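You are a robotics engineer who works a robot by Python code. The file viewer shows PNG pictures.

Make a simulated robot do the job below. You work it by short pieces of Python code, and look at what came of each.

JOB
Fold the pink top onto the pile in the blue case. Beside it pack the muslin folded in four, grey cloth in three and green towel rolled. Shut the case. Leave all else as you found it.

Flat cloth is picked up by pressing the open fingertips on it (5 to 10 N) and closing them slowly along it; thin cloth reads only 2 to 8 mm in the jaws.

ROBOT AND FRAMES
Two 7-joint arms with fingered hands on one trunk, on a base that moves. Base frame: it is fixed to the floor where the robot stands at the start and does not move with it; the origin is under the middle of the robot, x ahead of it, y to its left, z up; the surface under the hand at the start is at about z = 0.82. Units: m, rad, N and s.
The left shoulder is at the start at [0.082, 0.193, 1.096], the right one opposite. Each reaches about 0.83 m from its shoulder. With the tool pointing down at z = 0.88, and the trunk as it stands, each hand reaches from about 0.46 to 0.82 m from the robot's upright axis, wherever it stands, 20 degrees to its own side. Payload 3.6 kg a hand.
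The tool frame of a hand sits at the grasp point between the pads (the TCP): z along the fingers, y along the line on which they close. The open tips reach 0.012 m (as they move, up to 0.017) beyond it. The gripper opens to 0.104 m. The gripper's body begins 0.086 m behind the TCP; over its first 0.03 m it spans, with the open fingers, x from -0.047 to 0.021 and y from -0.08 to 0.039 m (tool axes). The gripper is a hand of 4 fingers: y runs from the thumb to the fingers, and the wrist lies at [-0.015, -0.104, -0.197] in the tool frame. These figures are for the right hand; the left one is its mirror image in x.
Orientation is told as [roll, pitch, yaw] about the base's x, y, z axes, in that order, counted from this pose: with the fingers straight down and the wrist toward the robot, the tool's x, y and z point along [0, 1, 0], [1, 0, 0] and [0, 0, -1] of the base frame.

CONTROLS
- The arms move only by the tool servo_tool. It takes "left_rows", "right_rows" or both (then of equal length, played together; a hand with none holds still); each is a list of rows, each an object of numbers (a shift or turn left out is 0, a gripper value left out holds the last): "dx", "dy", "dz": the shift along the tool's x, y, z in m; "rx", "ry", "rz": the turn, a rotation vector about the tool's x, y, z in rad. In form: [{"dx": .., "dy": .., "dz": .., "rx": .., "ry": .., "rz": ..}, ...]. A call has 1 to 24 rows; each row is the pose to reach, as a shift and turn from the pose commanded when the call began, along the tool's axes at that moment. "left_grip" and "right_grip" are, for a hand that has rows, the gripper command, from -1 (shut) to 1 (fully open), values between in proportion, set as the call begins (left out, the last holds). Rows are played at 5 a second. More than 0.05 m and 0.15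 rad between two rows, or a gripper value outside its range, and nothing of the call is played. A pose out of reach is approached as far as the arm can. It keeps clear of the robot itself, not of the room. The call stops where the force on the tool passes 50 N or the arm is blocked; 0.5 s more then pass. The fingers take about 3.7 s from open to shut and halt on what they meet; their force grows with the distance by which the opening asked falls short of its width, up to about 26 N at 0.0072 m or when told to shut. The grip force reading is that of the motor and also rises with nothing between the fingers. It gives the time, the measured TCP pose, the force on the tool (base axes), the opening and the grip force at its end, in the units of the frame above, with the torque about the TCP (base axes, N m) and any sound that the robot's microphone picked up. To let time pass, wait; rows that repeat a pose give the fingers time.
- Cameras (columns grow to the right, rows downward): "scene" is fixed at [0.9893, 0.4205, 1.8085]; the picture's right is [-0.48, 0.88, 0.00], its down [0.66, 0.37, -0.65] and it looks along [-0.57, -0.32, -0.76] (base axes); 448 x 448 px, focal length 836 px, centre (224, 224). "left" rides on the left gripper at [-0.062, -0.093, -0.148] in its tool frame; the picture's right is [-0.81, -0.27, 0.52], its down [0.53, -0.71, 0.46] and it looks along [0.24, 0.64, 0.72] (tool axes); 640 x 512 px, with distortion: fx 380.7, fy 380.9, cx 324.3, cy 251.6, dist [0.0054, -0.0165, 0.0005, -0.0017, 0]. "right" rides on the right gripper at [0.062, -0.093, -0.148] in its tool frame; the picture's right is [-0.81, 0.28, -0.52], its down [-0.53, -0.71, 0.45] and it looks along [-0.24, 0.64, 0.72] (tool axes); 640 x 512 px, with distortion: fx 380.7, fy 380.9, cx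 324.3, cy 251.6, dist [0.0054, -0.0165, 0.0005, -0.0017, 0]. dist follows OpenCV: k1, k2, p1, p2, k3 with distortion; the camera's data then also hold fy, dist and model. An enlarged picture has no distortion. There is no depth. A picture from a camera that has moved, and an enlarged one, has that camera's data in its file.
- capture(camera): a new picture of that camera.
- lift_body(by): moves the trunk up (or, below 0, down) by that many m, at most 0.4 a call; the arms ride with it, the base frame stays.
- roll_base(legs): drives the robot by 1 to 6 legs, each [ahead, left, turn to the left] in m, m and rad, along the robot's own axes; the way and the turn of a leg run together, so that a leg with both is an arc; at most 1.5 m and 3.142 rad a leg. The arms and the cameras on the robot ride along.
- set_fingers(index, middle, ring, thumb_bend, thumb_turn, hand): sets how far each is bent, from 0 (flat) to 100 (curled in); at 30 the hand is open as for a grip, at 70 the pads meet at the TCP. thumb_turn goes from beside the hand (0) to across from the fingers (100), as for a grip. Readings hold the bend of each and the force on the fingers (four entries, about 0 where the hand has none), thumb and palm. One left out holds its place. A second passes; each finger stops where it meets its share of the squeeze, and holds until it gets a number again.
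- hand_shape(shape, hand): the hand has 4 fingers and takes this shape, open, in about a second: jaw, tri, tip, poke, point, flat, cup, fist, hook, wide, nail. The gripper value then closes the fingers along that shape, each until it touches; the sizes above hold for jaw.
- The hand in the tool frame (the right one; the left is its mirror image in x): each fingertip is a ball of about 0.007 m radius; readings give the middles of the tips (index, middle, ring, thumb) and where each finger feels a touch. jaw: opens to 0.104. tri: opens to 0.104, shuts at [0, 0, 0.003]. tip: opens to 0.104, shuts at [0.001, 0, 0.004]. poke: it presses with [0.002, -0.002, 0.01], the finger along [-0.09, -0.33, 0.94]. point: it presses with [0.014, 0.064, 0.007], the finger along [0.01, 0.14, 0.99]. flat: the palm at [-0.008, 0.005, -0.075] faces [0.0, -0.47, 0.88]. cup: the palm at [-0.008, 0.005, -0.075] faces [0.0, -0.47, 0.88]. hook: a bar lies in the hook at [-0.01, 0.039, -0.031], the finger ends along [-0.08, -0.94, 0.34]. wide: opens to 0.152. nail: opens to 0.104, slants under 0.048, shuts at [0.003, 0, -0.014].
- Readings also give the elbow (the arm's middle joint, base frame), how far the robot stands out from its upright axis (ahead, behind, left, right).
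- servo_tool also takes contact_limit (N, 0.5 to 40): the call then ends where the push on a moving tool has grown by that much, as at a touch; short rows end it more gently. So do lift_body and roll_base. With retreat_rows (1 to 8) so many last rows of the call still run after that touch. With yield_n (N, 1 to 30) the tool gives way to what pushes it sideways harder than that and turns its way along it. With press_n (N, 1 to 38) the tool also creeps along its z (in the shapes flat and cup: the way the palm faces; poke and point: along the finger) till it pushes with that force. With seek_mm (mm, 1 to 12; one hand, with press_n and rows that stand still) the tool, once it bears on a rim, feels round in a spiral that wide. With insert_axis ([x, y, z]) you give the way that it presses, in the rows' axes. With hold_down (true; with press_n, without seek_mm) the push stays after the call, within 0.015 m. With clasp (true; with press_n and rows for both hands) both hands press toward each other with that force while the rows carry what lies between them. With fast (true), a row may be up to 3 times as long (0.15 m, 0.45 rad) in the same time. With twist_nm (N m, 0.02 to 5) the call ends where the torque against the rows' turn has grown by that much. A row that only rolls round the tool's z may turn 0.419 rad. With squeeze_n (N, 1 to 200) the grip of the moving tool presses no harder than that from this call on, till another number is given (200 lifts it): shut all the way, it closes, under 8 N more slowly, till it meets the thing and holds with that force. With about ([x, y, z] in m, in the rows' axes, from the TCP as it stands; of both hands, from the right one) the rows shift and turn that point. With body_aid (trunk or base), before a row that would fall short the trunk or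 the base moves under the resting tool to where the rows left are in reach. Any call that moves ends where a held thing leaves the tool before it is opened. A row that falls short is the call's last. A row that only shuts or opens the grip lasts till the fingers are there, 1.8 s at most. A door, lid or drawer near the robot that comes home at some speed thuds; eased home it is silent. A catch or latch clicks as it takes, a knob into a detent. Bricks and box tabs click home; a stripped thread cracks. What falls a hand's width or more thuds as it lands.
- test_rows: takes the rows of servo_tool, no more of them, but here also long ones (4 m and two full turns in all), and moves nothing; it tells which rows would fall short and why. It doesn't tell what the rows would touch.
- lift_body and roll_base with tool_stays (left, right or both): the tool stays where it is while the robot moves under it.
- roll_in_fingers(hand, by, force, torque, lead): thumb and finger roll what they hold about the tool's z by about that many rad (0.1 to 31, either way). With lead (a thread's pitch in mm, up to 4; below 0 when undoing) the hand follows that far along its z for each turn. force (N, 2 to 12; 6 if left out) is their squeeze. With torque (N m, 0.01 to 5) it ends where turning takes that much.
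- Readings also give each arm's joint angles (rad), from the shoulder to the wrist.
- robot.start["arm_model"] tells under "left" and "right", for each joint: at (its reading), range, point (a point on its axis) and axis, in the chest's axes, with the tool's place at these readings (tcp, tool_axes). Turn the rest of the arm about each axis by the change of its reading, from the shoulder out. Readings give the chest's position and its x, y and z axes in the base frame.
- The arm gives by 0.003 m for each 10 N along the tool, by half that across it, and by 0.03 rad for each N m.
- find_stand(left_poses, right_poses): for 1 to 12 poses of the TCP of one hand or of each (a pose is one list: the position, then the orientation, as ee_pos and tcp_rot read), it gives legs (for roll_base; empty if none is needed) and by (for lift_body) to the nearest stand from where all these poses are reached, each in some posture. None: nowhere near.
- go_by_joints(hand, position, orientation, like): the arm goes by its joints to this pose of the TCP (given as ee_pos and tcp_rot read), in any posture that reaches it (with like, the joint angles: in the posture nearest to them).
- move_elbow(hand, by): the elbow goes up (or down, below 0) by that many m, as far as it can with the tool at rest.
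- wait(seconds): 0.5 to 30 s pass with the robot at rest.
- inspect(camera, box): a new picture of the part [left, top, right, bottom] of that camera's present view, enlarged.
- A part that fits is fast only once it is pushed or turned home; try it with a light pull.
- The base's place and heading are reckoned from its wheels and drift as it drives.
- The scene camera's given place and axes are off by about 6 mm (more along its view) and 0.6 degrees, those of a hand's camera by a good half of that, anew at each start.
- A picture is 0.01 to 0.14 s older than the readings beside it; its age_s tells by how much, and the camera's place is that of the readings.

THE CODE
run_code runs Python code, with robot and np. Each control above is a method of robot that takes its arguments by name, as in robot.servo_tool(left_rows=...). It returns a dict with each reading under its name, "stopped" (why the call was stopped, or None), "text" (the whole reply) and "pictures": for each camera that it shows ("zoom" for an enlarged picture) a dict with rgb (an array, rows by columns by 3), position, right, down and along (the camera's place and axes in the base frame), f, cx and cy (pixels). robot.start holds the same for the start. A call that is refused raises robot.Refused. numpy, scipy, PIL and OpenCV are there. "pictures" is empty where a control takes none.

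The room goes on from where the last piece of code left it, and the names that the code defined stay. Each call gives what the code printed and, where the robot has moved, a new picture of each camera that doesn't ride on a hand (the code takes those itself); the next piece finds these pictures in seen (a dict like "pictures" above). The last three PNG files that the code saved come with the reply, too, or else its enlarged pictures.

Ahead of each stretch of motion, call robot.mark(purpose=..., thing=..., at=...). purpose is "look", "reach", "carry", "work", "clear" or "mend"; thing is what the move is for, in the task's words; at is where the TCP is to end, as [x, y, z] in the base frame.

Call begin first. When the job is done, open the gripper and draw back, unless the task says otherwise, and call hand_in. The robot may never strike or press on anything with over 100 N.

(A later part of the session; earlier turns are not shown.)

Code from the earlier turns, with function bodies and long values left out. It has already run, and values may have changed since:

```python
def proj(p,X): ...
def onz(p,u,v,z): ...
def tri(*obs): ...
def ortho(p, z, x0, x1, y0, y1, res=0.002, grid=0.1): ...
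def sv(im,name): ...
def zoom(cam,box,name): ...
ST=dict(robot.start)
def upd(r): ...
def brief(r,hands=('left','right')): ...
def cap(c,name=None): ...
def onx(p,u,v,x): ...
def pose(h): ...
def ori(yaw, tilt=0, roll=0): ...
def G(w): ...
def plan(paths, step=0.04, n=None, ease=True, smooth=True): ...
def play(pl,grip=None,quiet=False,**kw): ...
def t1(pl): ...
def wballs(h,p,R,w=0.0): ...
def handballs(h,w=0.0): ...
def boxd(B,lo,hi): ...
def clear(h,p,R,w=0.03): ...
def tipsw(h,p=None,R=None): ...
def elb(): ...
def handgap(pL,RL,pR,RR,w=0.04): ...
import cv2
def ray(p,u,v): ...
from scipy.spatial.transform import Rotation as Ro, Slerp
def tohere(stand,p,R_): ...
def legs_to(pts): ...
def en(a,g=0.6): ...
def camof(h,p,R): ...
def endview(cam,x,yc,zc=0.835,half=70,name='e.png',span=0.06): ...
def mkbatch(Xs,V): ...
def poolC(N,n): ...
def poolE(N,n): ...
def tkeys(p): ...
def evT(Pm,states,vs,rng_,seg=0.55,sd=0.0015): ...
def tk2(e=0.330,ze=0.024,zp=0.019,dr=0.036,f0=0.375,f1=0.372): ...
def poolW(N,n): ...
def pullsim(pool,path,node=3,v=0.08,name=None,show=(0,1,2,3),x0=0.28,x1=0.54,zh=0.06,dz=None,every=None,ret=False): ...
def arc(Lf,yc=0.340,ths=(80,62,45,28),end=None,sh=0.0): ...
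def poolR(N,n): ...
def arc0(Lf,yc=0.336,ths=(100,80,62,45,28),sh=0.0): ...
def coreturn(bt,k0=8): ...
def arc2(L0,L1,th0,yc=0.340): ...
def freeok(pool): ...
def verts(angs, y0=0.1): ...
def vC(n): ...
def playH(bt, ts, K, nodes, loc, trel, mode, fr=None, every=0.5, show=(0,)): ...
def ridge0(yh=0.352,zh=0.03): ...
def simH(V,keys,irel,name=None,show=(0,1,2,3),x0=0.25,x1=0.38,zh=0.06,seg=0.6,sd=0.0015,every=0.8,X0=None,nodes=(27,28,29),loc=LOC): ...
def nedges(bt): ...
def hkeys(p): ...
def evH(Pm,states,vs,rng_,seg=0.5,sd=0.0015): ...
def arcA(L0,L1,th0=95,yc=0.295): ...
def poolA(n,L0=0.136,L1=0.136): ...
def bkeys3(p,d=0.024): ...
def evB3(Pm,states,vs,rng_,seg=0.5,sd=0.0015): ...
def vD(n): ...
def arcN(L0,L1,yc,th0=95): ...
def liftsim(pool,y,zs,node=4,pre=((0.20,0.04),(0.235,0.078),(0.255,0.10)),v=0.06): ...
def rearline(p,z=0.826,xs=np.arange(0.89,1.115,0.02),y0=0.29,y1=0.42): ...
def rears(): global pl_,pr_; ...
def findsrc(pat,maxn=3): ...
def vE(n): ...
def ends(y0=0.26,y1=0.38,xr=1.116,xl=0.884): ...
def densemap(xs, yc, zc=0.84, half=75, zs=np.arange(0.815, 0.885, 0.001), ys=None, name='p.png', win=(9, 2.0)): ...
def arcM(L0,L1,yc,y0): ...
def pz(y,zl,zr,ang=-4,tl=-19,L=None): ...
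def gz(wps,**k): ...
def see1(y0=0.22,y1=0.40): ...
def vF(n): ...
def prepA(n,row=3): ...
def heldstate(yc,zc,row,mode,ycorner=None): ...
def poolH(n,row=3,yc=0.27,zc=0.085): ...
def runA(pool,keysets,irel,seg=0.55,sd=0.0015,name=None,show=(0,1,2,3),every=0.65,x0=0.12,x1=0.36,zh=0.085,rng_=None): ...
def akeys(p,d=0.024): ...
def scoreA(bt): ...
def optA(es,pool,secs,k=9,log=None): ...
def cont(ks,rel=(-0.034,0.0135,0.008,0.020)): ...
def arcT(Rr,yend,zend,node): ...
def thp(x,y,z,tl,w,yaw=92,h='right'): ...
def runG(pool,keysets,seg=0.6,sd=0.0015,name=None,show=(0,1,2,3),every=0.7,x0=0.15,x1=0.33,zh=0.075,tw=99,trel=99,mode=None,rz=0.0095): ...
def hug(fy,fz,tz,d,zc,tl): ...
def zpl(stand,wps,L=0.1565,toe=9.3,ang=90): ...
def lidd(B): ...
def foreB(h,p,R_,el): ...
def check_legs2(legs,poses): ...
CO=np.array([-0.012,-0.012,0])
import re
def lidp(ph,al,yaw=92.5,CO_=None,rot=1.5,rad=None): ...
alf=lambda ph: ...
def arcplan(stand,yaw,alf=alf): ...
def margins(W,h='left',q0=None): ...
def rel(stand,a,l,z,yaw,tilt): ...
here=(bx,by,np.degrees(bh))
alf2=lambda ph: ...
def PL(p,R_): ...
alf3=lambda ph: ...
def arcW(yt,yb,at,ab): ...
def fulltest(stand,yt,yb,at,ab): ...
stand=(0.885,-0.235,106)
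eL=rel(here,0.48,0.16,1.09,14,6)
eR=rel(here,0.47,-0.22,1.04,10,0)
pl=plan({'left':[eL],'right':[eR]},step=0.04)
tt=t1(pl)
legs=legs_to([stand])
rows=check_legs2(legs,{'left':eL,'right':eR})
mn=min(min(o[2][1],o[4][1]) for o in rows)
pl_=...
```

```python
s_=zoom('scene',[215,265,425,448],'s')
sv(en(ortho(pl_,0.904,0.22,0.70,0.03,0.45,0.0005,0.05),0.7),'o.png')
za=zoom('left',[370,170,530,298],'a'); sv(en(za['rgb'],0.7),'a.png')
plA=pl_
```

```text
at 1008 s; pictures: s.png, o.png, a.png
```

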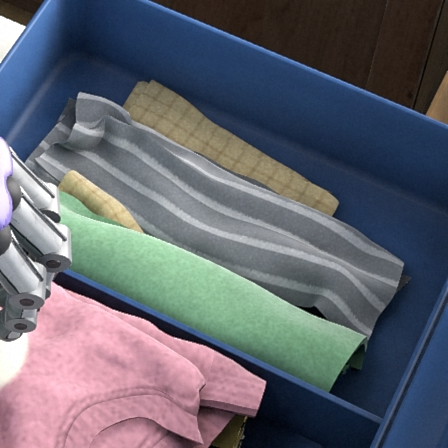

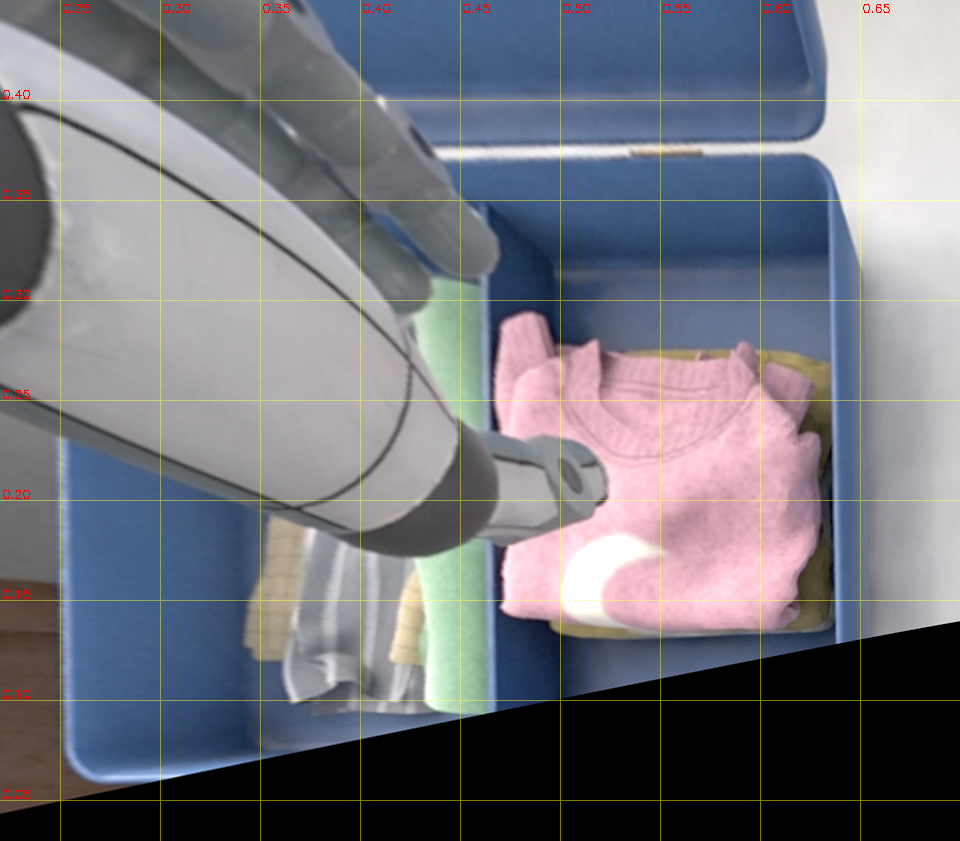

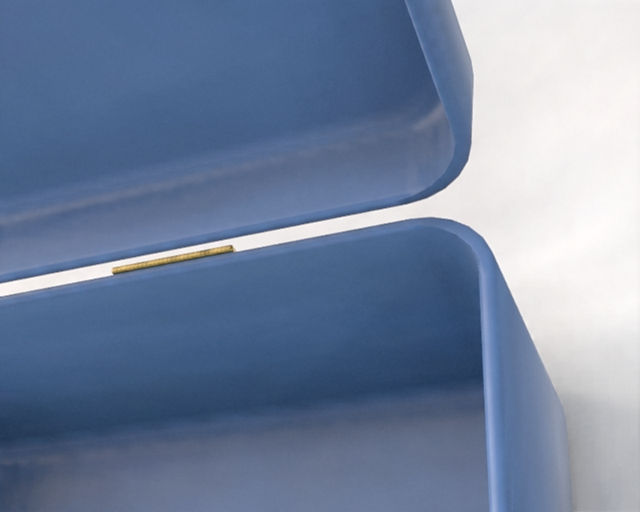

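```python
s1=zoom('scene',[345,370,405,430],'s'); sv(en(s1['rgb'],0.6),'s.png')
zb=zoom('left',[215,440,305,512],'b'); sv(en(zb['rgb'],0.6),'b.png')
print('hinge pin',np.round(onz(za,113,271,0.905),4),np.round(onz(za,233,248,0.905),4))
print('lid TL corner',[np.round(onx(plA,64,86,x),3) for x in (0.245,0.25,0.255)])
print('lid right edge',[np.round(onx(plA,u,v,0.633),3) for u,v in [(412,3),(445,95),(482,190)]])
for u,v in [(412,3),(445,95)]:
    X_=onx(plA,u,v,0.633); print(np.degrees(np.arctan2(X_[2]-0.905,0.375-X_[1])))
```

```text
hinge pin [0.5359 0.3726 0.905 ] [0.5714 0.3732 0.905 ]
lid TL corner [array([0.245, 0.444, 1.204]), array([0.25 , 0.44 , 1.204]), array([0.255, 0.437, 1.204])]
lid right edge [array([0.633, 0.422, 1.109]), array([0.633, 0.407, 1.037]), array([0.633, 0.398, 0.926])]
102.86297375709844
103.72834635086227
at 1008 s; pictures: s.png, b.png
```

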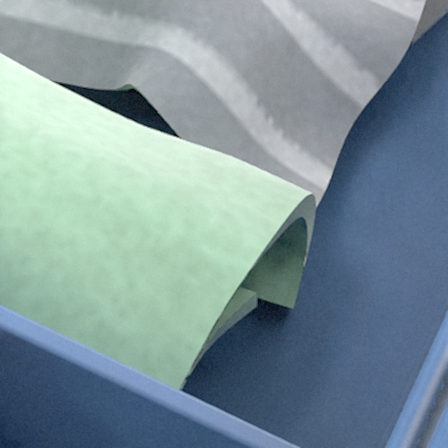

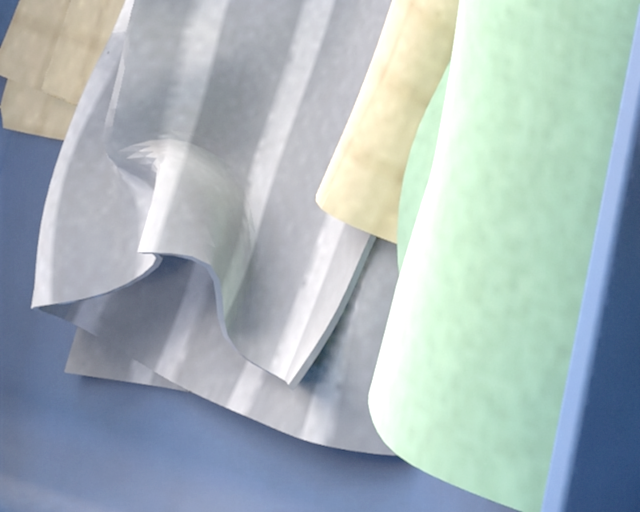

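```python
HG=np.array([0.446,0.374,0.905]); CROT=1.0
def lidax(ph):
    Zr=Ro.from_euler('z',np.radians(CROT)).as_matrix(); c,s=np.cos(np.radians(ph)),np.sin(np.radians(ph))
    return Zr@np.array([1.,0,0]),Zr@np.array([0,-c,s]),Zr@np.array([0,s,c])
def lidX(ph,r_,n_,x=0.0):
    ex,er,en_=lidax(ph); return HG+x*ex+r_*er+n_*en_
def inlid(ph,X_):
    ex,er,en_=lidax(ph); d=np.asarray(X_)-HG; return np.stack([d@ex,d@er,d@en_],-1)
def tipsT(w): return np.array([[-0.006,w/2+0.007,0.004],[0.011,w/2+0.007,0.004],[0.0275,w/2+0.008,0.0],[0,-w/2-0.008,0.003]])
def fpose(ph,rf,nf,tilt,yaw,w,x=0.0):
    R_=ori(yaw,tilt); return lidX(ph,rf,nf,x)-R_@tipsT(w)[1],R_
def tpose(ph,rt,nt,tilt,yaw,w,x=0.011):
    R_=ori(yaw,tilt); return lidX(ph,rt,nt,x)-R_@tipsT(w)[3],R_
def lidclear(ph,p,R_,w):
    B_=wballs('left',p,R_,w); L_=np.c_[inlid(ph,B_[:,:3]),B_[:,3]]
    tab=boxd(L_,[-0.035,0.311,0.012],[0.035,0.333,0.022]); wall=boxd(L_,[-0.2,0.305,0.0],[0.2,0.311,0.036]); top=boxd(L_,[-0.2,0,0.031],[0.2,0.311,0.036])
    return [(round(float(d.min()),4),int(d.argmin())) for d in (tab,wall,top)]
print(np.round(handballs('left',0.04),3).tolist())
for yaw,tilt in [(95,22),(95,28),(100,24),(100,28),(104,24),(104,30)]:
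    g_=fpose(103,0.324,0.036,tilt,yaw,0.048); a_=fpose(103,0.352,0.030,tilt,yaw,0.048)
    W=[(np.array([0.50,0.28,1.2]),ori(108,16)),(np.array([0.45,0.37,1.265]),ori(yaw,tilt)),a_,g_]
    pl=plan({'left':W},step=0.04)
    print(yaw,tilt,np.round(g_[0],3),t1(pl)[0][:130],lidclear(103,*g_,0.048))
```

```text
[[-0.006, 0.027, 0.004, 0.007], [-0.006, 0.037, -0.01, 0.009], [-0.009, 0.043, -0.031, 0.011], [-0.012, 0.029, -0.055, 0.01], [-0.012, 0.014, -0.08, 0.013], [0.011, 0.027, 0.004, 0.007], [0.011, 0.037, -0.01, 0.009], [0.011, 0.043, -0.031, 0.011], [0.011, 0.029, -0.055, 0.01], [0.011, 0.014, -0.08, 0.013], [0.027, 0.027, 0.0, 0.007], [0.027, 0.037, -0.014, 0.009], [0.03, 0.043, -0.035, 0.011], [0.034, 0.029, -0.059, 0.01], [0.034, 0.014, -0.084, 0.013], [-0.0, -0.028, 0.003, 0.007], [-0.0, -0.031, -0.014, 0.011], [-0.0, -0.033, -0.042, 0.012], [-0.0, -0.039, -0.072, 0.016], [0.028, -0.008, -0.105, 0.02], [0.028, -0.035, -0.122, 0.022], [0.02, -0.06, -0.145, 0.025], [-0.002, -0.008, -0.105, 0.02], [-0.002, -0.035, -0.122, 0.022], [-0.001, -0.06, -0.145, 0.025], [0.015, -0.085, -0.17, 0.036], [0.015, -0.104, -0.197, 0.04], [-0.062, -0.097, -0.155, 0.022]]
95 22 [0.458 0.453 1.205] every row is in reach [(0.0036, 10), (0.006, 5), (0.006, 5)]
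95 28 [0.458 0.454 1.202] every row is in reach [(0.0033, 10), (0.006, 5), (0.006, 5)]
100 24 [0.46  0.454 1.204] every row is in reach [(0.0022, 10), (0.006, 5), (0.006, 5)]
100 28 [0.46  0.455 1.202] every row is in reach [(0.002, 10), (0.006, 5), (0.006, 5)]
104 24 [0.462 0.456 1.204] every row is in reach [(0.0011, 10), (0.006, 5), (0.006, 5)]
104 30 [0.462 0.457 1.201] every row is in reach [(0.0008, 10), (0.006, 5), (0.006, 5)]
at 1008 s; pictures: scene
```

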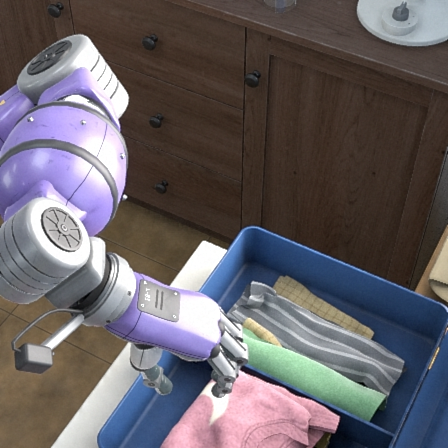

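```python
YT,AT=94,20
def closeW(YT=YT,AT=AT,yb=88,ab=66):
    W=[]
    for ph in [72,65,58,51,44,37,30,23,16,10,5,2]:
        W.append(tpose(ph,0.3235,0.004,np.interp(ph,[2,10,30,45,60,76],[ab,ab-2,54,44,32,AT+2]),np.interp(ph,[0,40,76],[yb,yb,YT]),0.03))
    return W
pre=fpose(103,0.356,-0.022,AT,YT,0.048)
W=[(np.array([0.53,0.27,1.185]),ori(106,13)),pre]
allW=W+[fpose(103,0.352,0.032,AT,YT,0.048),fpose(103,0.324,0.036,AT,YT,0.048),fpose(90,0.324,0.032,AT,YT,0.04),fpose(80,0.326,0.032,AT,YT,0.03)]+closeW()
print(np.round(pre[0],3),t1({'left':allW}))
pl=plan({'left':W},step=0.04)
print([min(x[0] for x in lidclear(103,p,R_,0.048)) for p,R_ in pl['left']])
tt=t1(pl); print(tt)
if 'every' in tt[0]:
    n_=len(pl['left'])
    r=play(pl,grip={'left':G(0.048)}); elb(); print(ST['left_joint angles'],ST['chest position'])
    pl_=cap('left','l')
```

```text
[0.458 0.403 1.25 ] ['left hand would fall short: row 3 (row 3: the arm is stretched; short by 0.015 m and 0.0 rad; another posture of the arm reaches the last pose; with body_aid the robot looks for a place from which the rows are in reach)']
[0.2039, 0.1787, 0.1545, 0.1315, 0.1073, 0.0833, 0.0609, 0.0444, 0.0334]
['every row is in reach']
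t=1010.8 stop=None
 left pos=[0.4563 0.4036 1.2489] rot=[ -0.1 -20.1  94. ] F=[-0.8, -0.1, -0.2] w=0.0455 gf=0.2 ff=[0.0, 0.0, 0.0, 0.1, 0.1, 0.0]
elbows [0.482, 0.002, 1.232] [1.273, 0.11, 1.107]
[2.576, 0.515, -1.281, 0.757, 1.415, -1.199, 0.059] [0.8648, -0.1737, 1.1143]
at 1011 s; pictures: scene, l.png
```

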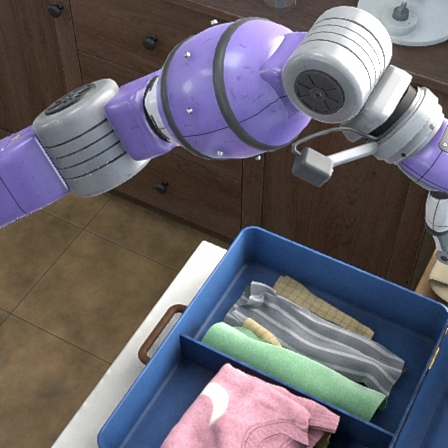

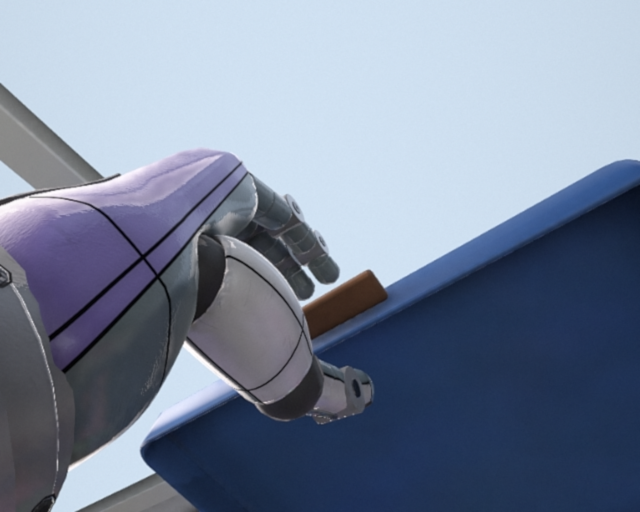

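```python
def drawlid(p,ph,name):
    im=np.ascontiguousarray(en(p['rgb'],0.7)).astype(np.uint8).copy()
    def ln(a,b,col):
        pts=proj(p,np.array([lidX(ph,*(np.array(a)*(1-t)+np.array(b)*t)) for t in np.linspace(0,1,30)]))
        for u,v in pts:
            if np.isfinite([u,v]).all() and abs(u)<5000 and abs(v)<5000: cv2.circle(im,(int(round(u)),int(round(v))),1,col,-1)
    for n_ in (0.012,0.022):
        ln((0.333,n_,-0.035),(0.333,n_,0.035),(255,0,0)); ln((0.311,n_,0.035),(0.333,n_,0.035),(255,0,0))
    ln((0.311,0.012,-0.035),(0.311,0.012,0.035),(255,0,0))
    ln((0.311,0,-0.18),(0.311,0,0.18),(0,255,0)); ln((0.311,0.03,-0.18),(0.311,0.03,0.18),(255,255,0))
    ln((0.02,0,0.195),(0.29,0,0.195),(0,255,0)); ln((0.02,0,-0.195),(0.29,0,-0.195),(0,255,0))
    sv(im,name)
plB=pl_
za=zoom('left',[290,235,430,347],'a'); drawlid(za,103,'a.png'); drawlid(plB,103,'b.png'); drawlid(plA,103,'c.png')
print('TL',tri((plA,64,86),(plB,141,452)))
```

```text
TL (array([0.261 , 0.4296, 1.2052]), [array([-2.1,  1.4]), array([ 2.9, -3.3])])
at 1011 s; pictures: a.png, b.png, c.png
```

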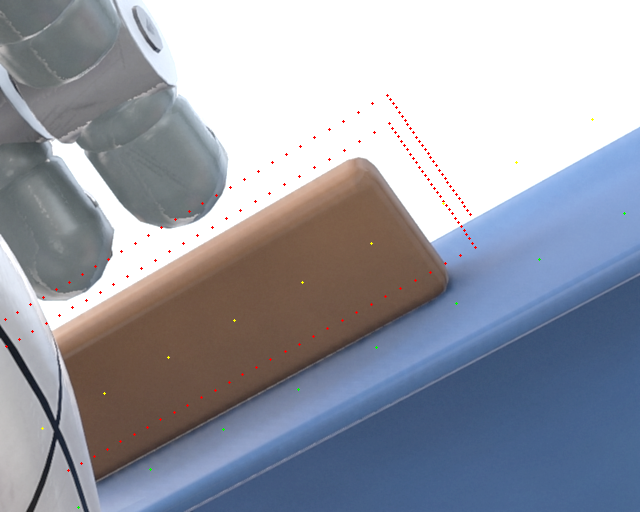

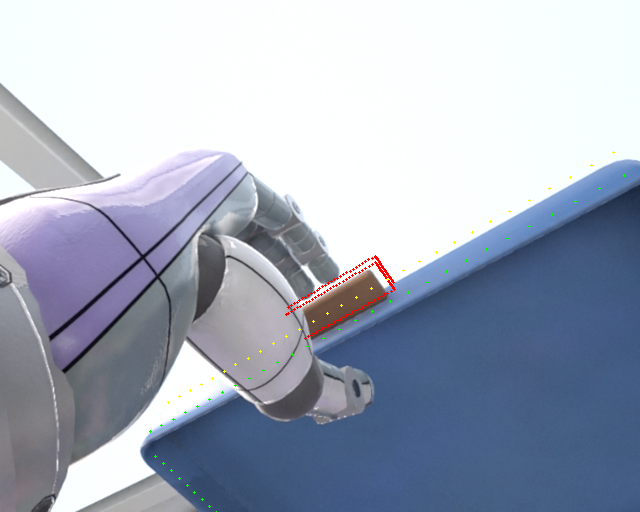

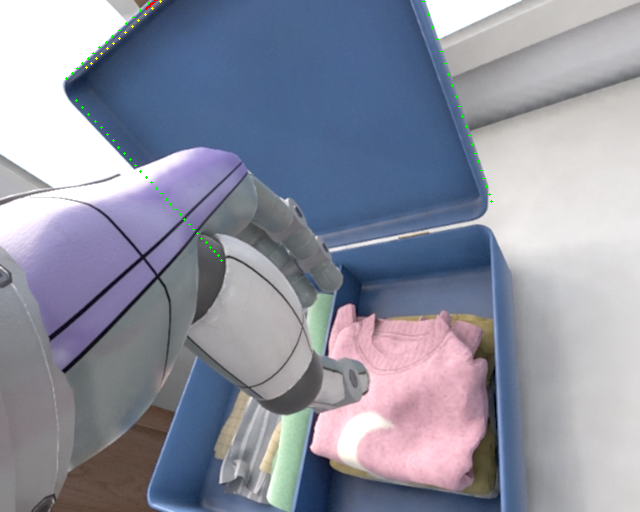

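```python
imA=np.asarray(plA['rgb']).astype(float)
ptsA=[]
for u in range(78,112,4):
    col=imA[:80,u,0]; v=np.where(col<130)[0][0]
    vv=v-1+(col[v-1]-130)/(col[v-1]-col[v]); ptsA.append((u,vv))
print(ptsA)
ex=lidax(0)[0]; ey=np.cross([0,0,1],ex)
def line2d(p,u,v):
    d=ray(p,u,v); o=p['position']-HG; return np.array([o@ey,o[2]]),np.array([d@ey,d[2]])/np.hypot(d@ey,d[2])
def isect(l1,l2):
    t=np.linalg.solve(np.c_[l1[1],-l2[1]],l2[0]-l1[0]); return l1[0]+t[0]*l1[1]
lA=[line2d(plA,u,v) for u,v in ptsA]; lA=(lA[0][0],np.mean([l[1] for l in lA],0))
for nm,uv in [('rim outer edge',(400,378)),('rim outer edge',(600,275)),('rim inner edge',(400,400)),('rim inner edge',(600,298))]:
    X2=isect(lA,line2d(za,*uv)); print(nm,np.round(X2,4),'r %.4f ph %.1f'%(np.hypot(*X2),np.degrees(np.arctan2(X2[1],-X2[0]))))
X2=isect(lA,line2d(za,400,378)); r0=np.hypot(*X2); ph0=np.degrees(np.arctan2(X2[1],-X2[0]))
def onr(p,u,v,ph,k,val):
    ax=lidax(ph)[k]; d=ray(p,u,v); o=p['position']; t=(val-(o-HG)@ax)/(d@ax); return inlid(ph,o+t*d)
root=onr(za,300,372,ph0,1,r0); print('tab root front',np.round(root,4),'tab right root',np.round(onr(za,447,291,ph0,1,r0),4))
print('tab tip front',np.round(onr(za,200,275,ph0,2,root[2]),4),'silhouette',[np.round(onr(za,200,248,ph0,1,rr),4) for rr in (0.327,0.33,0.333)])
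print('lid top silhouette',np.round(onr(za,540,184,ph0,1,r0-0.003),4))
crop=cv2.resize(np.asarray(plA['rgb'])[0:110,50:190],None,fx=5,fy=5,interpolation=cv2.INTER_CUBIC); sv(en(crop,0.7),'c.png')
```

```text
[(78, np.float64(67.11904761904762)), (82, np.float64(63.716981132075475)), (86, np.float64(59.94)), (90, np.float64(55.97959183673469)), (94, np.float64(52.50877192982456)), (98, np.float64(48.67391304347826)), (102, np.float64(45.08888888888889)), (106, np.float64(41.45762711864407)), (110, np.float64(37.42857142857143))]
rim outer edge [0.0617 0.3035] r 0.3097 ph 101.5
rim outer edge [0.0611 0.3036] r 0.3097 ph 101.4
rim inner edge [0.0577 0.3038] r 0.3092 ph 100.8
rim inner edge [0.0572 0.3038] r 0.3091 ph 100.7
tab root front [0.0058 0.3097 0.0142] tab right root [0.0295 0.3097 0.0145]
tab tip front [0.0028 0.33   0.0142] silhouette [array([-0.0003,  0.327 ,  0.0294]), array([0.0022, 0.33  , 0.0223]), array([0.0048, 0.333 , 0.0153])]
lid top silhouette [0.045  0.3067 0.0349]
at 1011 s; pictures: c.png
```

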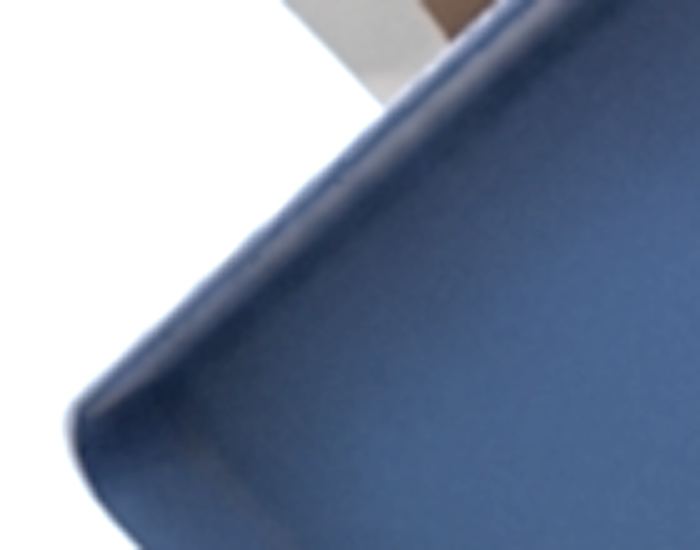

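```python
HG=np.array([0.441,0.374,0.905]); PH=101.3
print(np.round(inlid(PH,tipsw('left')),4))
W=[fpose(PH,0.349,0.012,21,YT,0.046),fpose(PH,0.341,0.032,22,YT,0.046),fpose(PH,0.323,0.035,22,YT,0.046)]
pl=plan({'left':W},n=6)
for p,R_ in pl['left']: print(lidclear(PH,p,R_,0.046))
tt=t1(pl); print(tt)
if 'every' in tt[0]:
    r=play(pl); print(ST['left_joint angles'],ST['chest position'])
    print(np.round(inlid(PH,tipsw('left')),4))
    pl_=cap('left','l'); za=zoom('left',[280,240,440,368],'a'); drawlid(za,PH,'a.png')
```

```text
[[ 0.0201  0.3559 -0.0102]
 [ 0.0028  0.356  -0.0104]
 [-0.0142  0.3591 -0.013 ]
 [ 0.0176  0.3238 -0.0642]]
[(0.0184, 0), (0.0356, 5), (0.0474, 0)]
[(0.0106, 5), (0.0322, 5), (0.038, 0)]
[(0.007, 5), (0.0242, 15), (0.0305, 0)]
[(0.0062, 5), (0.0124, 15), (0.0242, 5)]
[(0.002, 10), (0.0115, 15), (0.0119, 5)]
[(0.003, 10), (0.005, 5), (0.005, 5)]
['every row is in reach']
t=1012.4 stop=None
 left pos=[0.4527 0.4424 1.207 ] rot=[  0.1 -21.8  93.8] F=[-0.9, 0.3, -0.3] w=0.0455 gf=0.0 ff=[0.0, 0.1, 0.0, 0.0, 0.1, 0.0]
[2.498, 0.468, -1.325, 0.675, 1.44, -1.051, 0.016] [0.8649, -0.1739, 1.115]
[[ 0.0173  0.3232  0.0357]
 [ 0.      0.3234  0.0356]
 [-0.017   0.3265  0.0329]
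 [ 0.0146  0.2896 -0.0173]]
at 1012 s; pictures: scene, l.png, a.png
```

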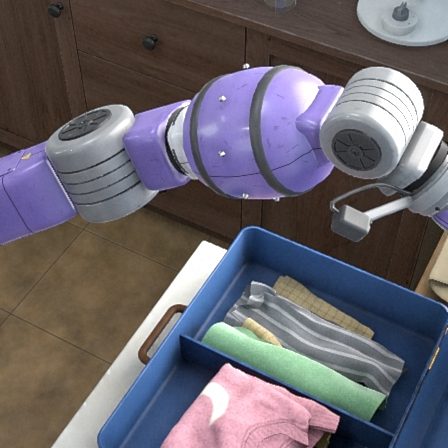

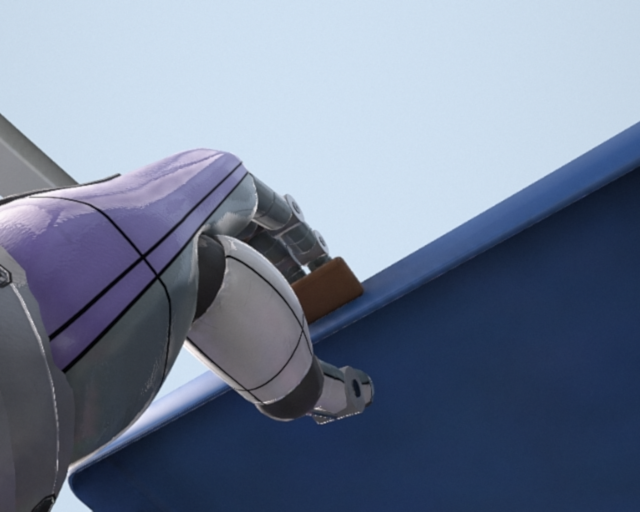

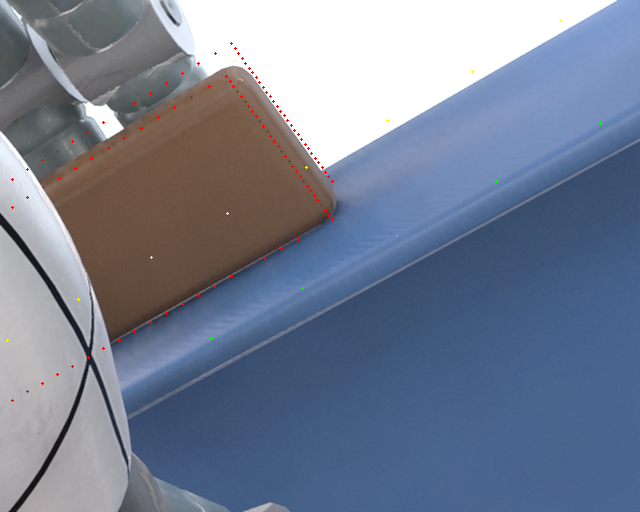

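```python
robot.mark(purpose='work',thing='shut the lid of the blue case',at=[0.45,0.06,0.94])
sched=[(100.3,21,0.040),(98.2,19,0.035),(95.7,16.5,0.030),(93,14,0.029),(90.3,12,0.029),(87.8,11,0.029),(86,10.5,0.029)]
pl={'left':[fpose(ph,0.3225,0.031,tl,93.5,w_) for ph,tl,w_ in sched]}
for (ph,tl,w_),(p,R_) in zip(sched,pl['left']): print(ph,lidclear(ph,p,R_,w_))
tt=t1(pl); print(tt)
if 'every' in tt[0]:
    r=play(pl,grip={'left':G(0.031)}); print(ST['left_joint angles'])
    print(np.round(inlid(86,tipsw('left')),4))
    pl_=cap('left','l'); za=zoom('left',[280,240,440,400],'a'); drawlid(za,86,'a.png')
```

```text
100.3 [(-0.0008, 10), (0.0045, 5), (0.0045, 5)]
98.2 [(-0.0005, 10), (0.0045, 5), (0.0045, 5)]
95.7 [(-0.0002, 10), (0.0035, 15), (0.0045, 5)]
93 [(0.0001, 10), (0.0038, 15), (0.0045, 5)]
90.3 [(0.0005, 10), (0.0045, 5), (0.0045, 5)]
87.8 [(0.0007, 10), (0.0045, 0), (0.0045, 0)]
86 [(0.0009, 10), (0.0044, 0), (0.0044, 0)]
['every row is in reach']
t=1014.3 stop=None
 left pos=[0.4528 0.3616 1.2285] rot=[ -0.2 -10.7  93.7] F=[-0.7, 0.3, 0.2] w=0.0315 gf=0.0 ff=[0.0, 0.1, 0.2, 0.0, 0.0, 0.0]
[2.594, 0.574, -1.309, 0.838, 1.459, -1.375, 0.079]
[[ 0.0167  0.3226  0.0315]
 [-0.0003  0.3234  0.0325]
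 [-0.0174  0.3263  0.0314]
 [ 0.0132  0.3171 -0.0126]]
at 1014 s; pictures: scene, l.png, a.png
```

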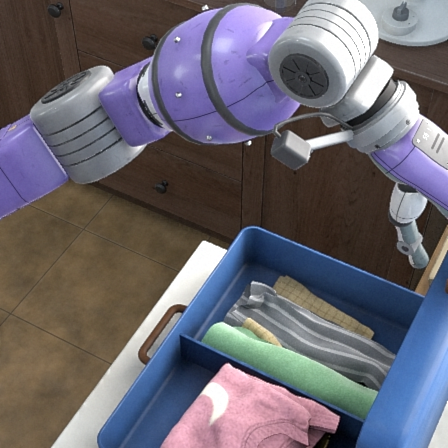

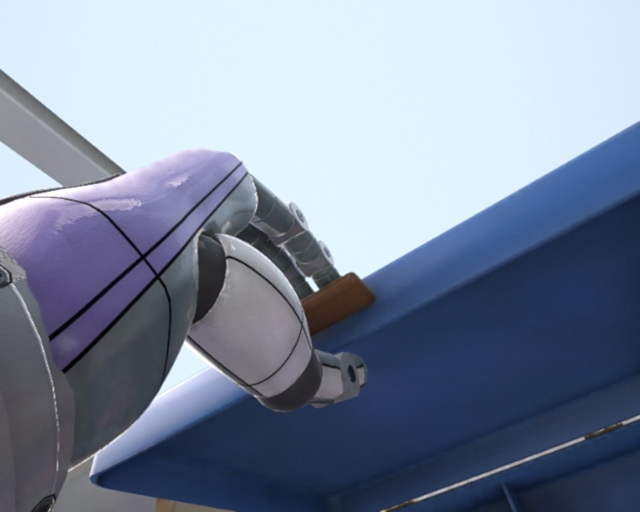

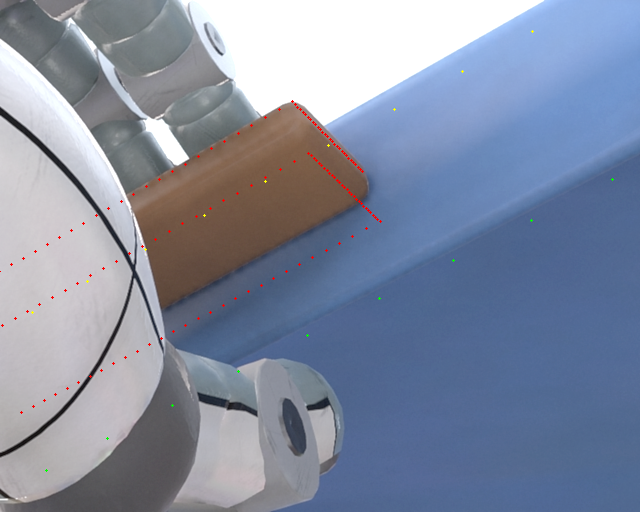

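```python
print('pins',np.round(onz(pl_,584,438,0.905),4),np.round(onz(pl_,620,425,0.905),4),np.round(onz(pl_,400,503,0.905),4))
def alc(ph): return np.interp(ph,[2,10,30,45,60,72,80,86],[66,64,54,43,30,19,13,10.5])
def yawc(ph): return np.interp(ph,[0,40,80],[88,89,93.5])
phs3=[84.5,82.5,80,77,73.5,69.5,65,60.5,56,51.5,47.5,45]
ws=[0.026,0.02]+[0.017]*10
pl={'left':[tpose(ph,0.3225,0.0315-(w_+0.015),alc(ph),yawc(ph),w_) for ph,w_ in zip(phs3,ws)]}
for ph,w_,(p,R_) in zip(phs3,ws,pl['left']): print(ph,lidclear(ph,p,R_,w_))
rest=[tpose(ph,0.3225,0.004,alc(ph),yawc(ph),0.032) for ph in [40,35,30,25,20,15,10,6,3,2]]
tt=t1({'left':pl['left']+rest}); print(tt)
if 'every' in tt[0]:
    r=play(pl,grip={'left':G(0.017)}); print(ST['left_joint angles']); elb()
    print(np.round(inlid(45,tipsw('left')),4))
    pl_=cap('left','l'); za=zoom('left',[280,260,440,400],'a'); drawlid(za,44.5,'a.png')
```

```text
pins [0.5338 0.3716 0.905 ] [0.5671 0.3717 0.905 ] [0.335  0.3705 0.905 ]
84.5 [(0.0008, 10), (0.0075, 0), (0.0075, 0)]
82.5 [(0.001, 10), (0.005, 15), (0.0062, 0)]
80 [(0.0011, 10), (0.0045, 15), (0.0051, 0)]
77 [(0.0013, 10), (0.0045, 15), (0.0047, 0)]
73.5 [(0.0016, 10), (0.0042, 0), (0.0042, 0)]
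69.5 [(0.0019, 10), (0.0039, 0), (0.0039, 0)]
65 [(0.0021, 10), (0.0037, 0), (0.0037, 0)]
60.5 [(0.0024, 10), (0.0035, 0), (0.0035, 0)]
56 [(0.0025, 0), (0.0032, 5), (0.0032, 5)]
51.5 [(0.0024, 0), (0.0028, 5), (0.0028, 5)]
47.5 [(0.0024, 0), (0.0024, 5), (0.0024, 5)]
45 [(0.0023, 0), (0.0022, 5), (0.0022, 5)]
['every row is in reach']
t=1017.3 stop=None
 left pos=[0.4562 0.1553 1.1472] rot=[ -0.1 -42.9  89.5] F=[-0.9, -0.7, -0.7] w=0.0189 gf=0.1 ff=[0.0, 0.0, 0.0, 0.0, 0.8, 0.0]
[2.337, 1.728, -1.286, 2.276, 1.326, -0.641, 0.513]
elbows [0.38, -0.314, 1.105] [1.273, 0.11, 1.106]
[[ 0.0176  0.3222  0.0313]
 [ 0.0007  0.321   0.0332]
 [-0.0162  0.3254  0.0333]
 [ 0.0114  0.3242 -0.0008]]
at 1017 s; pictures: scene, l.png, a.png
```

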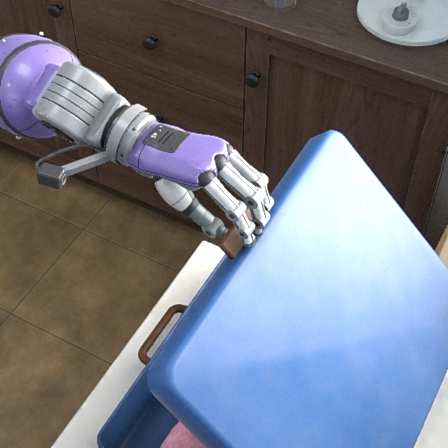

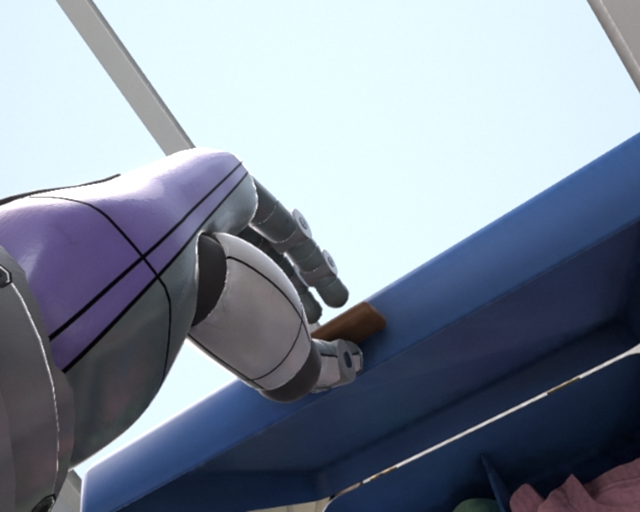

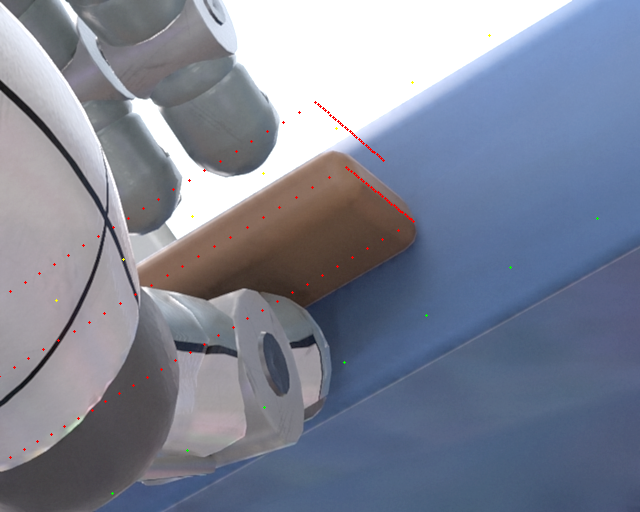

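```python
phs4=[42.5,39,34.5,30,25.5,21,16.5,12.5,9,6.3,4.3,2.9,1.8,1.0]
ws=[0.024,0.029]+[0.033]*12
pl={'left':[tpose(ph,0.3238,0.002,alc(ph),yawc(ph),w_) for ph,w_ in zip(phs4,ws)]}
for ph,w_,(p,R_) in list(zip(phs4,ws,pl['left']))[::3]: print(ph,np.round(p,3),lidclear(max(ph-0.9,2.5),p,R_,w_))
B_=wballs('left',*pl['left'][-1],0.033); print('handle/table clearance',boxd(B_,[0.39,0.01,0.83],[0.51,0.065,0.862]).min(),boxd(B_,[0.25,-0.005,0.7],[1.6,0.6,0.82]).min(),boxd(B_,[0.245,0.062,0.82],[0.64,0.37,0.905]).min())
tt=t1(pl); print(tt)
if 'every' in tt[0]:
    r=play(pl,grip={'left':G(0.033)}); print(ST['left_joint angles']); elb()
    print(np.round(tipsw('left'),4))
    pl_=cap('left','l'); za=zoom('left',[280,250,480,440],'a'); drawlid(za,2.5,'a.png')
```

```text
42.5 [0.456 0.149 1.141] [(-0.0021, 15), (0.0057, 15), (0.0066, 5)]
30 [0.457 0.107 1.09 ] [(-0.0021, 15), (0.0057, 15), (0.0125, 0)]
16.5 [0.458 0.074 1.022] [(-0.0021, 15), (0.0057, 15), (0.0104, 0)]
6.3 [0.458 0.06  0.966] [(-0.0027, 16), (0.0057, 15), (0.0089, 0)]
1.8 [0.458 0.058 0.941] [(0.0025, 16), (-0.0007, 0), (-0.0007, 0)]
handle/table clearance 0.043345059788803667 0.0853450597888037 0.0067912519568574655
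['every row is in reach']
t=1020.6 stop=None
 left pos=[0.4574 0.0576 0.9377] rot=[  1.1 -66.2  87.3] F=[-0.7, 0.1, 3.1] w=0.0323 gf=0.0 ff=[1.6, 1.2, 0.1, 0.1, 0.1, 0.0]
[2.592, 2.335, -2.482, 2.281, 0.611, 0.452, 0.339]
elbows [0.492, -0.439, 0.994] [1.273, 0.11, 1.106]
[[0.4641 0.0704 0.9594]
 [0.4471 0.0718 0.9593]
 [0.4294 0.067  0.9599]
 [0.457  0.0508 0.9148]]
at 1021 s; pictures: scene, l.png, a.png
```

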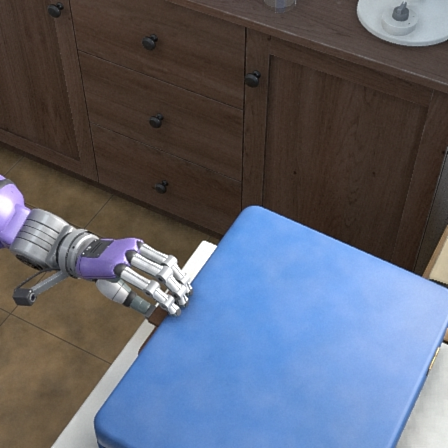

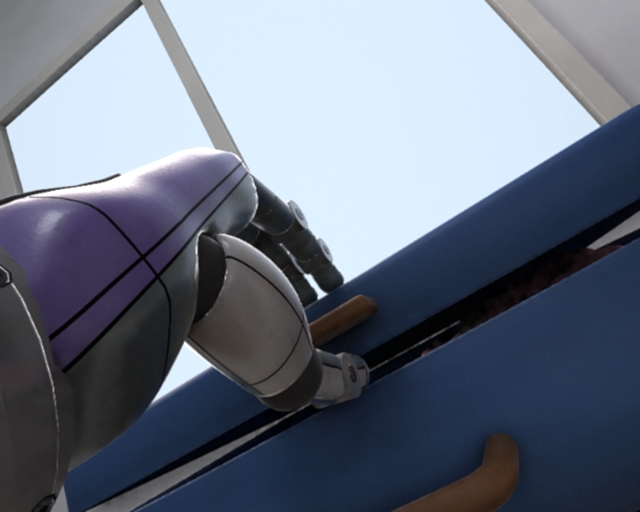

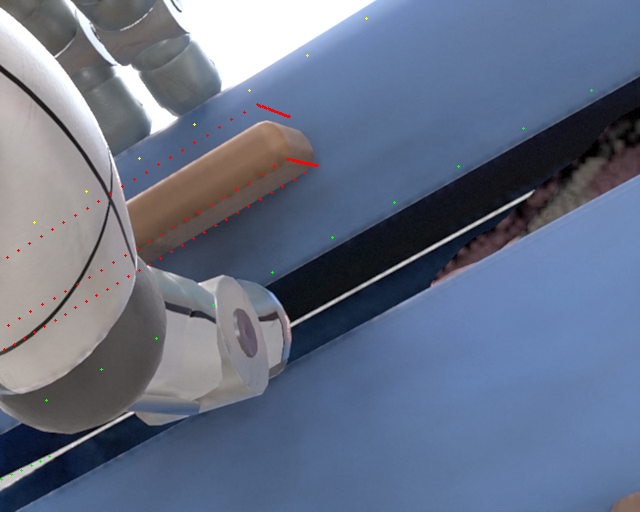

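```python
p,R_=pose('left')
pl=plan({'left':[(p+[0,0.0005,-0.021],R_)]},n=8,ease=False)
tt=t1(pl); print(tt)
if 'every' in tt[0]:
    robot.mark(purpose='work',thing='press the lid of the blue case home',at=(p+[0,0,-0.015]).tolist())
    r=play(pl,contact_limit=24); print(r['text'][:900])
    print(np.round(tipsw('left'),4))
    pl_=cap('left','l'); za=zoom('left',[280,250,480,440],'a'); drawlid(za,0,'a.png')
```

```text
['every row is in reach']
  extra: {'heard': 'click'}
t=1022.7 stop=None
 left pos=[0.4578 0.0566 0.9236] rot=[  1.8 -67.3  86.4] F=[-1.0, -2.4, 17.2] w=0.0337 gf=0.0 ff=[7.5, 7.8, 1.7, 0.0, 0.0, 0.0]
 heard: click
  !! left off by 0.007
t: 1022.7
left_ee_pos: [0.4578, 0.0566, 0.9236]
left_tcp_rot: [0.031, -1.175, 1.508]
left_force: [-1.0, -2.4, 17.2]
left_ft_torque: [0.29, 0.14, -0.04]
left_gripper_width: 0.0337
left_gripper_force: 0.0
left_shape: jaw
left_bend: [56.0, 56.0, 57.0, 58.0, 100.0]
left_finger forces: [7.5, 7.8, 1.7, 0.0, 0.0, 0.0]
left_fingertips: [[-0.0062, 0.0262, 0.0041], [0.0109, 0.0262, 0.0041], [0.027, 0.0237, -0.0002], [0.0, -0.0237, 0.003]]
left_touch: [[-0.0055, 0.0207, 0.006], [0.0123, 0.0212, 0.007], [0.0265, 0.0187, 0.0017], -]
left_joint angles: [2.606, 2.318, -2.548, 2.236, 0.634, 0.52, 0.278]
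left_elbow: [0.488, -0.435, 0.991]
right_ee_pos: [0.9692, 0.276, 1.0399]
right_tcp_rot: [0.0, -0.002, 2.016]
right_force: [-0.3, 0.7, 0.6]
right_ft_torque: [-0.14, -0.08, 0.0]
right_gripper_width: 0.0473
right_gripper_force: 0.1
right_shape: jaw
right_bend: [52.0, 52.0, 53.0, 51.0, 100.0]
right_finger fo
[[0.4647 0.0703 0.9461]
 [0.4477 0.0708 0.9463]
 [0.4314 0.0665 0.9459]
 [0.4573 0.0502 0.9006]]
at 1023 s; pictures: scene, l.png, a.png
```

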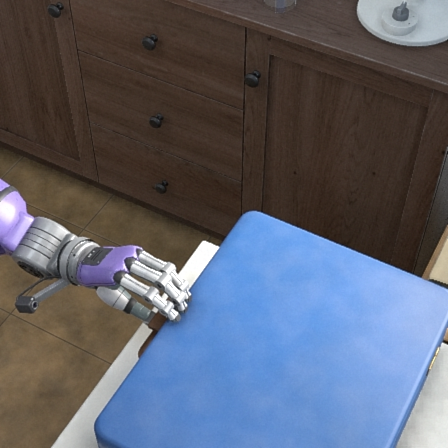

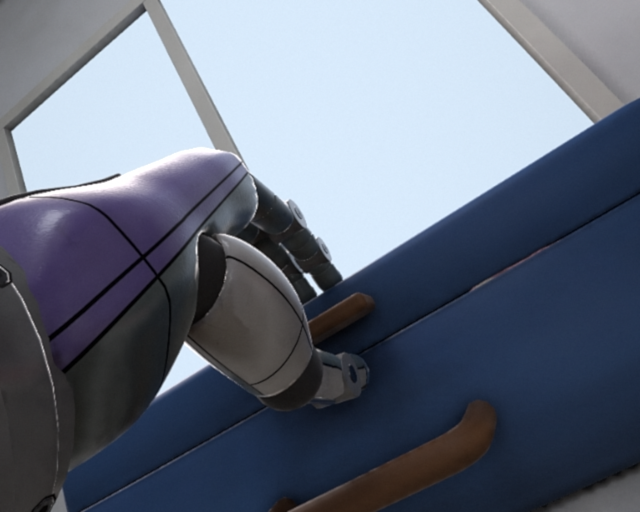

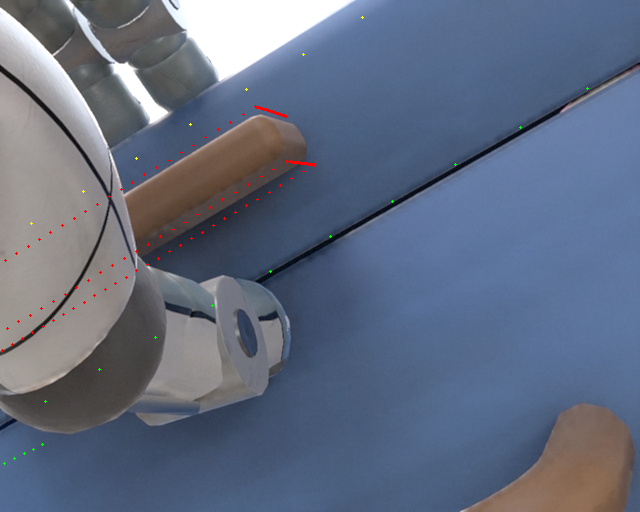

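```python
p,R_=pose('left')
robot.mark(purpose='work',thing='check the catch of the blue case with a light pull',at=(p+[0,0,0.012]).tolist())
pl=plan({'left':[(p+[0,-0.001,0.0135],R_)]},n=3)
r=play(pl); print(np.round(tipsw('left'),4))
p,R_=pose('left')
pl=plan({'left':[(p+[0,0,0.006],R_)]},n=5,ease=False)
r=play(pl,contact_limit=2.5); print(np.round(tipsw('left'),4))
pl_=cap('left','l'); za=zoom('left',[280,250,480,440],'a'); drawlid(za,0,'a.png')
```

```text
t=1023.8 stop=None
 left pos=[0.4578 0.0586 0.9305] rot=[  1.  -66.2  87.3] F=[-1.4, 2.5, 2.8] w=0.0297 gf=0.0 ff=[1.8, 1.5, 0.0, 0.0, 0.0, 0.0]
  !! left off by 0.007
[[0.465  0.0696 0.9468]
 [0.448  0.0693 0.9471]
 [0.4304 0.0695 0.9526]
 [0.4574 0.0518 0.9076]]
t=1025.1 stop=None
 left pos=[0.4573 0.0576 0.9351] rot=[  0.8 -66.   87.5] F=[-0.9, 0.4, -0.6] w=0.0321 gf=0.2 ff=[0.0, 0.0, 0.0, 0.1, 0.5, 0.1]
[[0.4645 0.071  0.9555]
 [0.4476 0.071  0.9545]
 [0.4299 0.0685 0.9572]
 [0.4566 0.0504 0.9115]]
at 1025 s; pictures: scene, l.png, a.png
```

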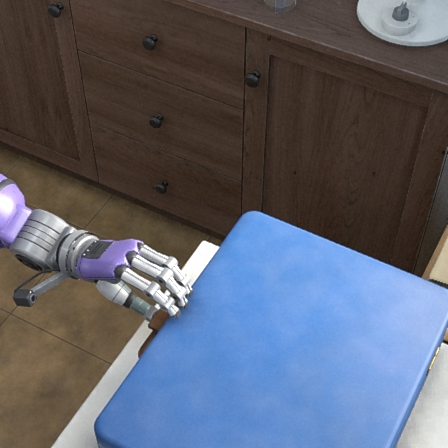

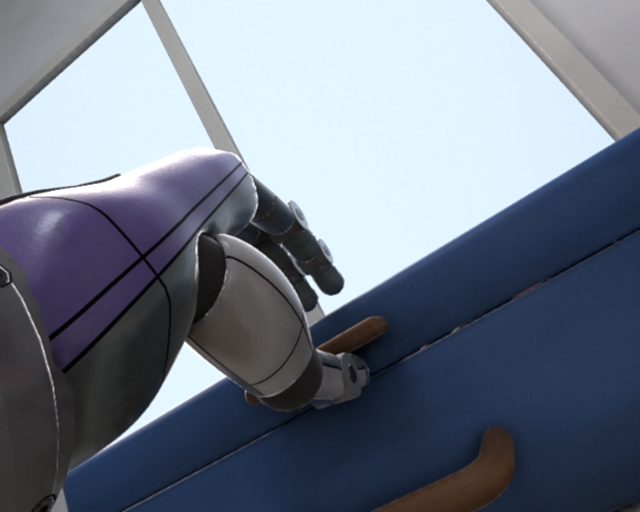

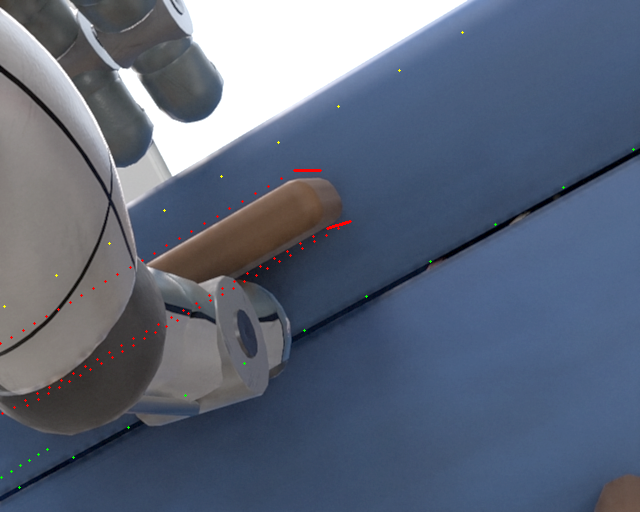

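```python
p,R_=pose('left')
pl=plan({'left':[(p+[0,0,0.0036],R_)]},n=4,ease=False)
r=play(pl,contact_limit=2.5); print(np.round(tipsw('left'),4))
pl_=cap('left','l'); za=zoom('left',[280,250,480,440],'a'); drawlid(za,0,'a.png')
```

```text
extra: {'stopped in row 4 (left hand)': "the force on the tool changed by as much as was asked; the commanded pose now lies on the row's line, as far along as the tool got"}
t=1027.0 stop=stopped in row 4 (left hand): the force on the tool changed by as much as was asked; the commanded pose now lies on the row's line, as far along as the tool got
 left pos=[0.457  0.0583 0.9368] rot=[  0.7 -66.   87.6] F=[-0.9, 0.0, -3.6] w=0.0341 gf=0.0 ff=[0.0, 0.1, 0.0, 0.0, 3.2, 0.0]
[[0.4642 0.0717 0.9572]
 [0.4473 0.0717 0.9562]
 [0.4295 0.0692 0.9588]
 [0.4564 0.0511 0.9132]]
at 1027 s; pictures: scene, l.png, a.png
```

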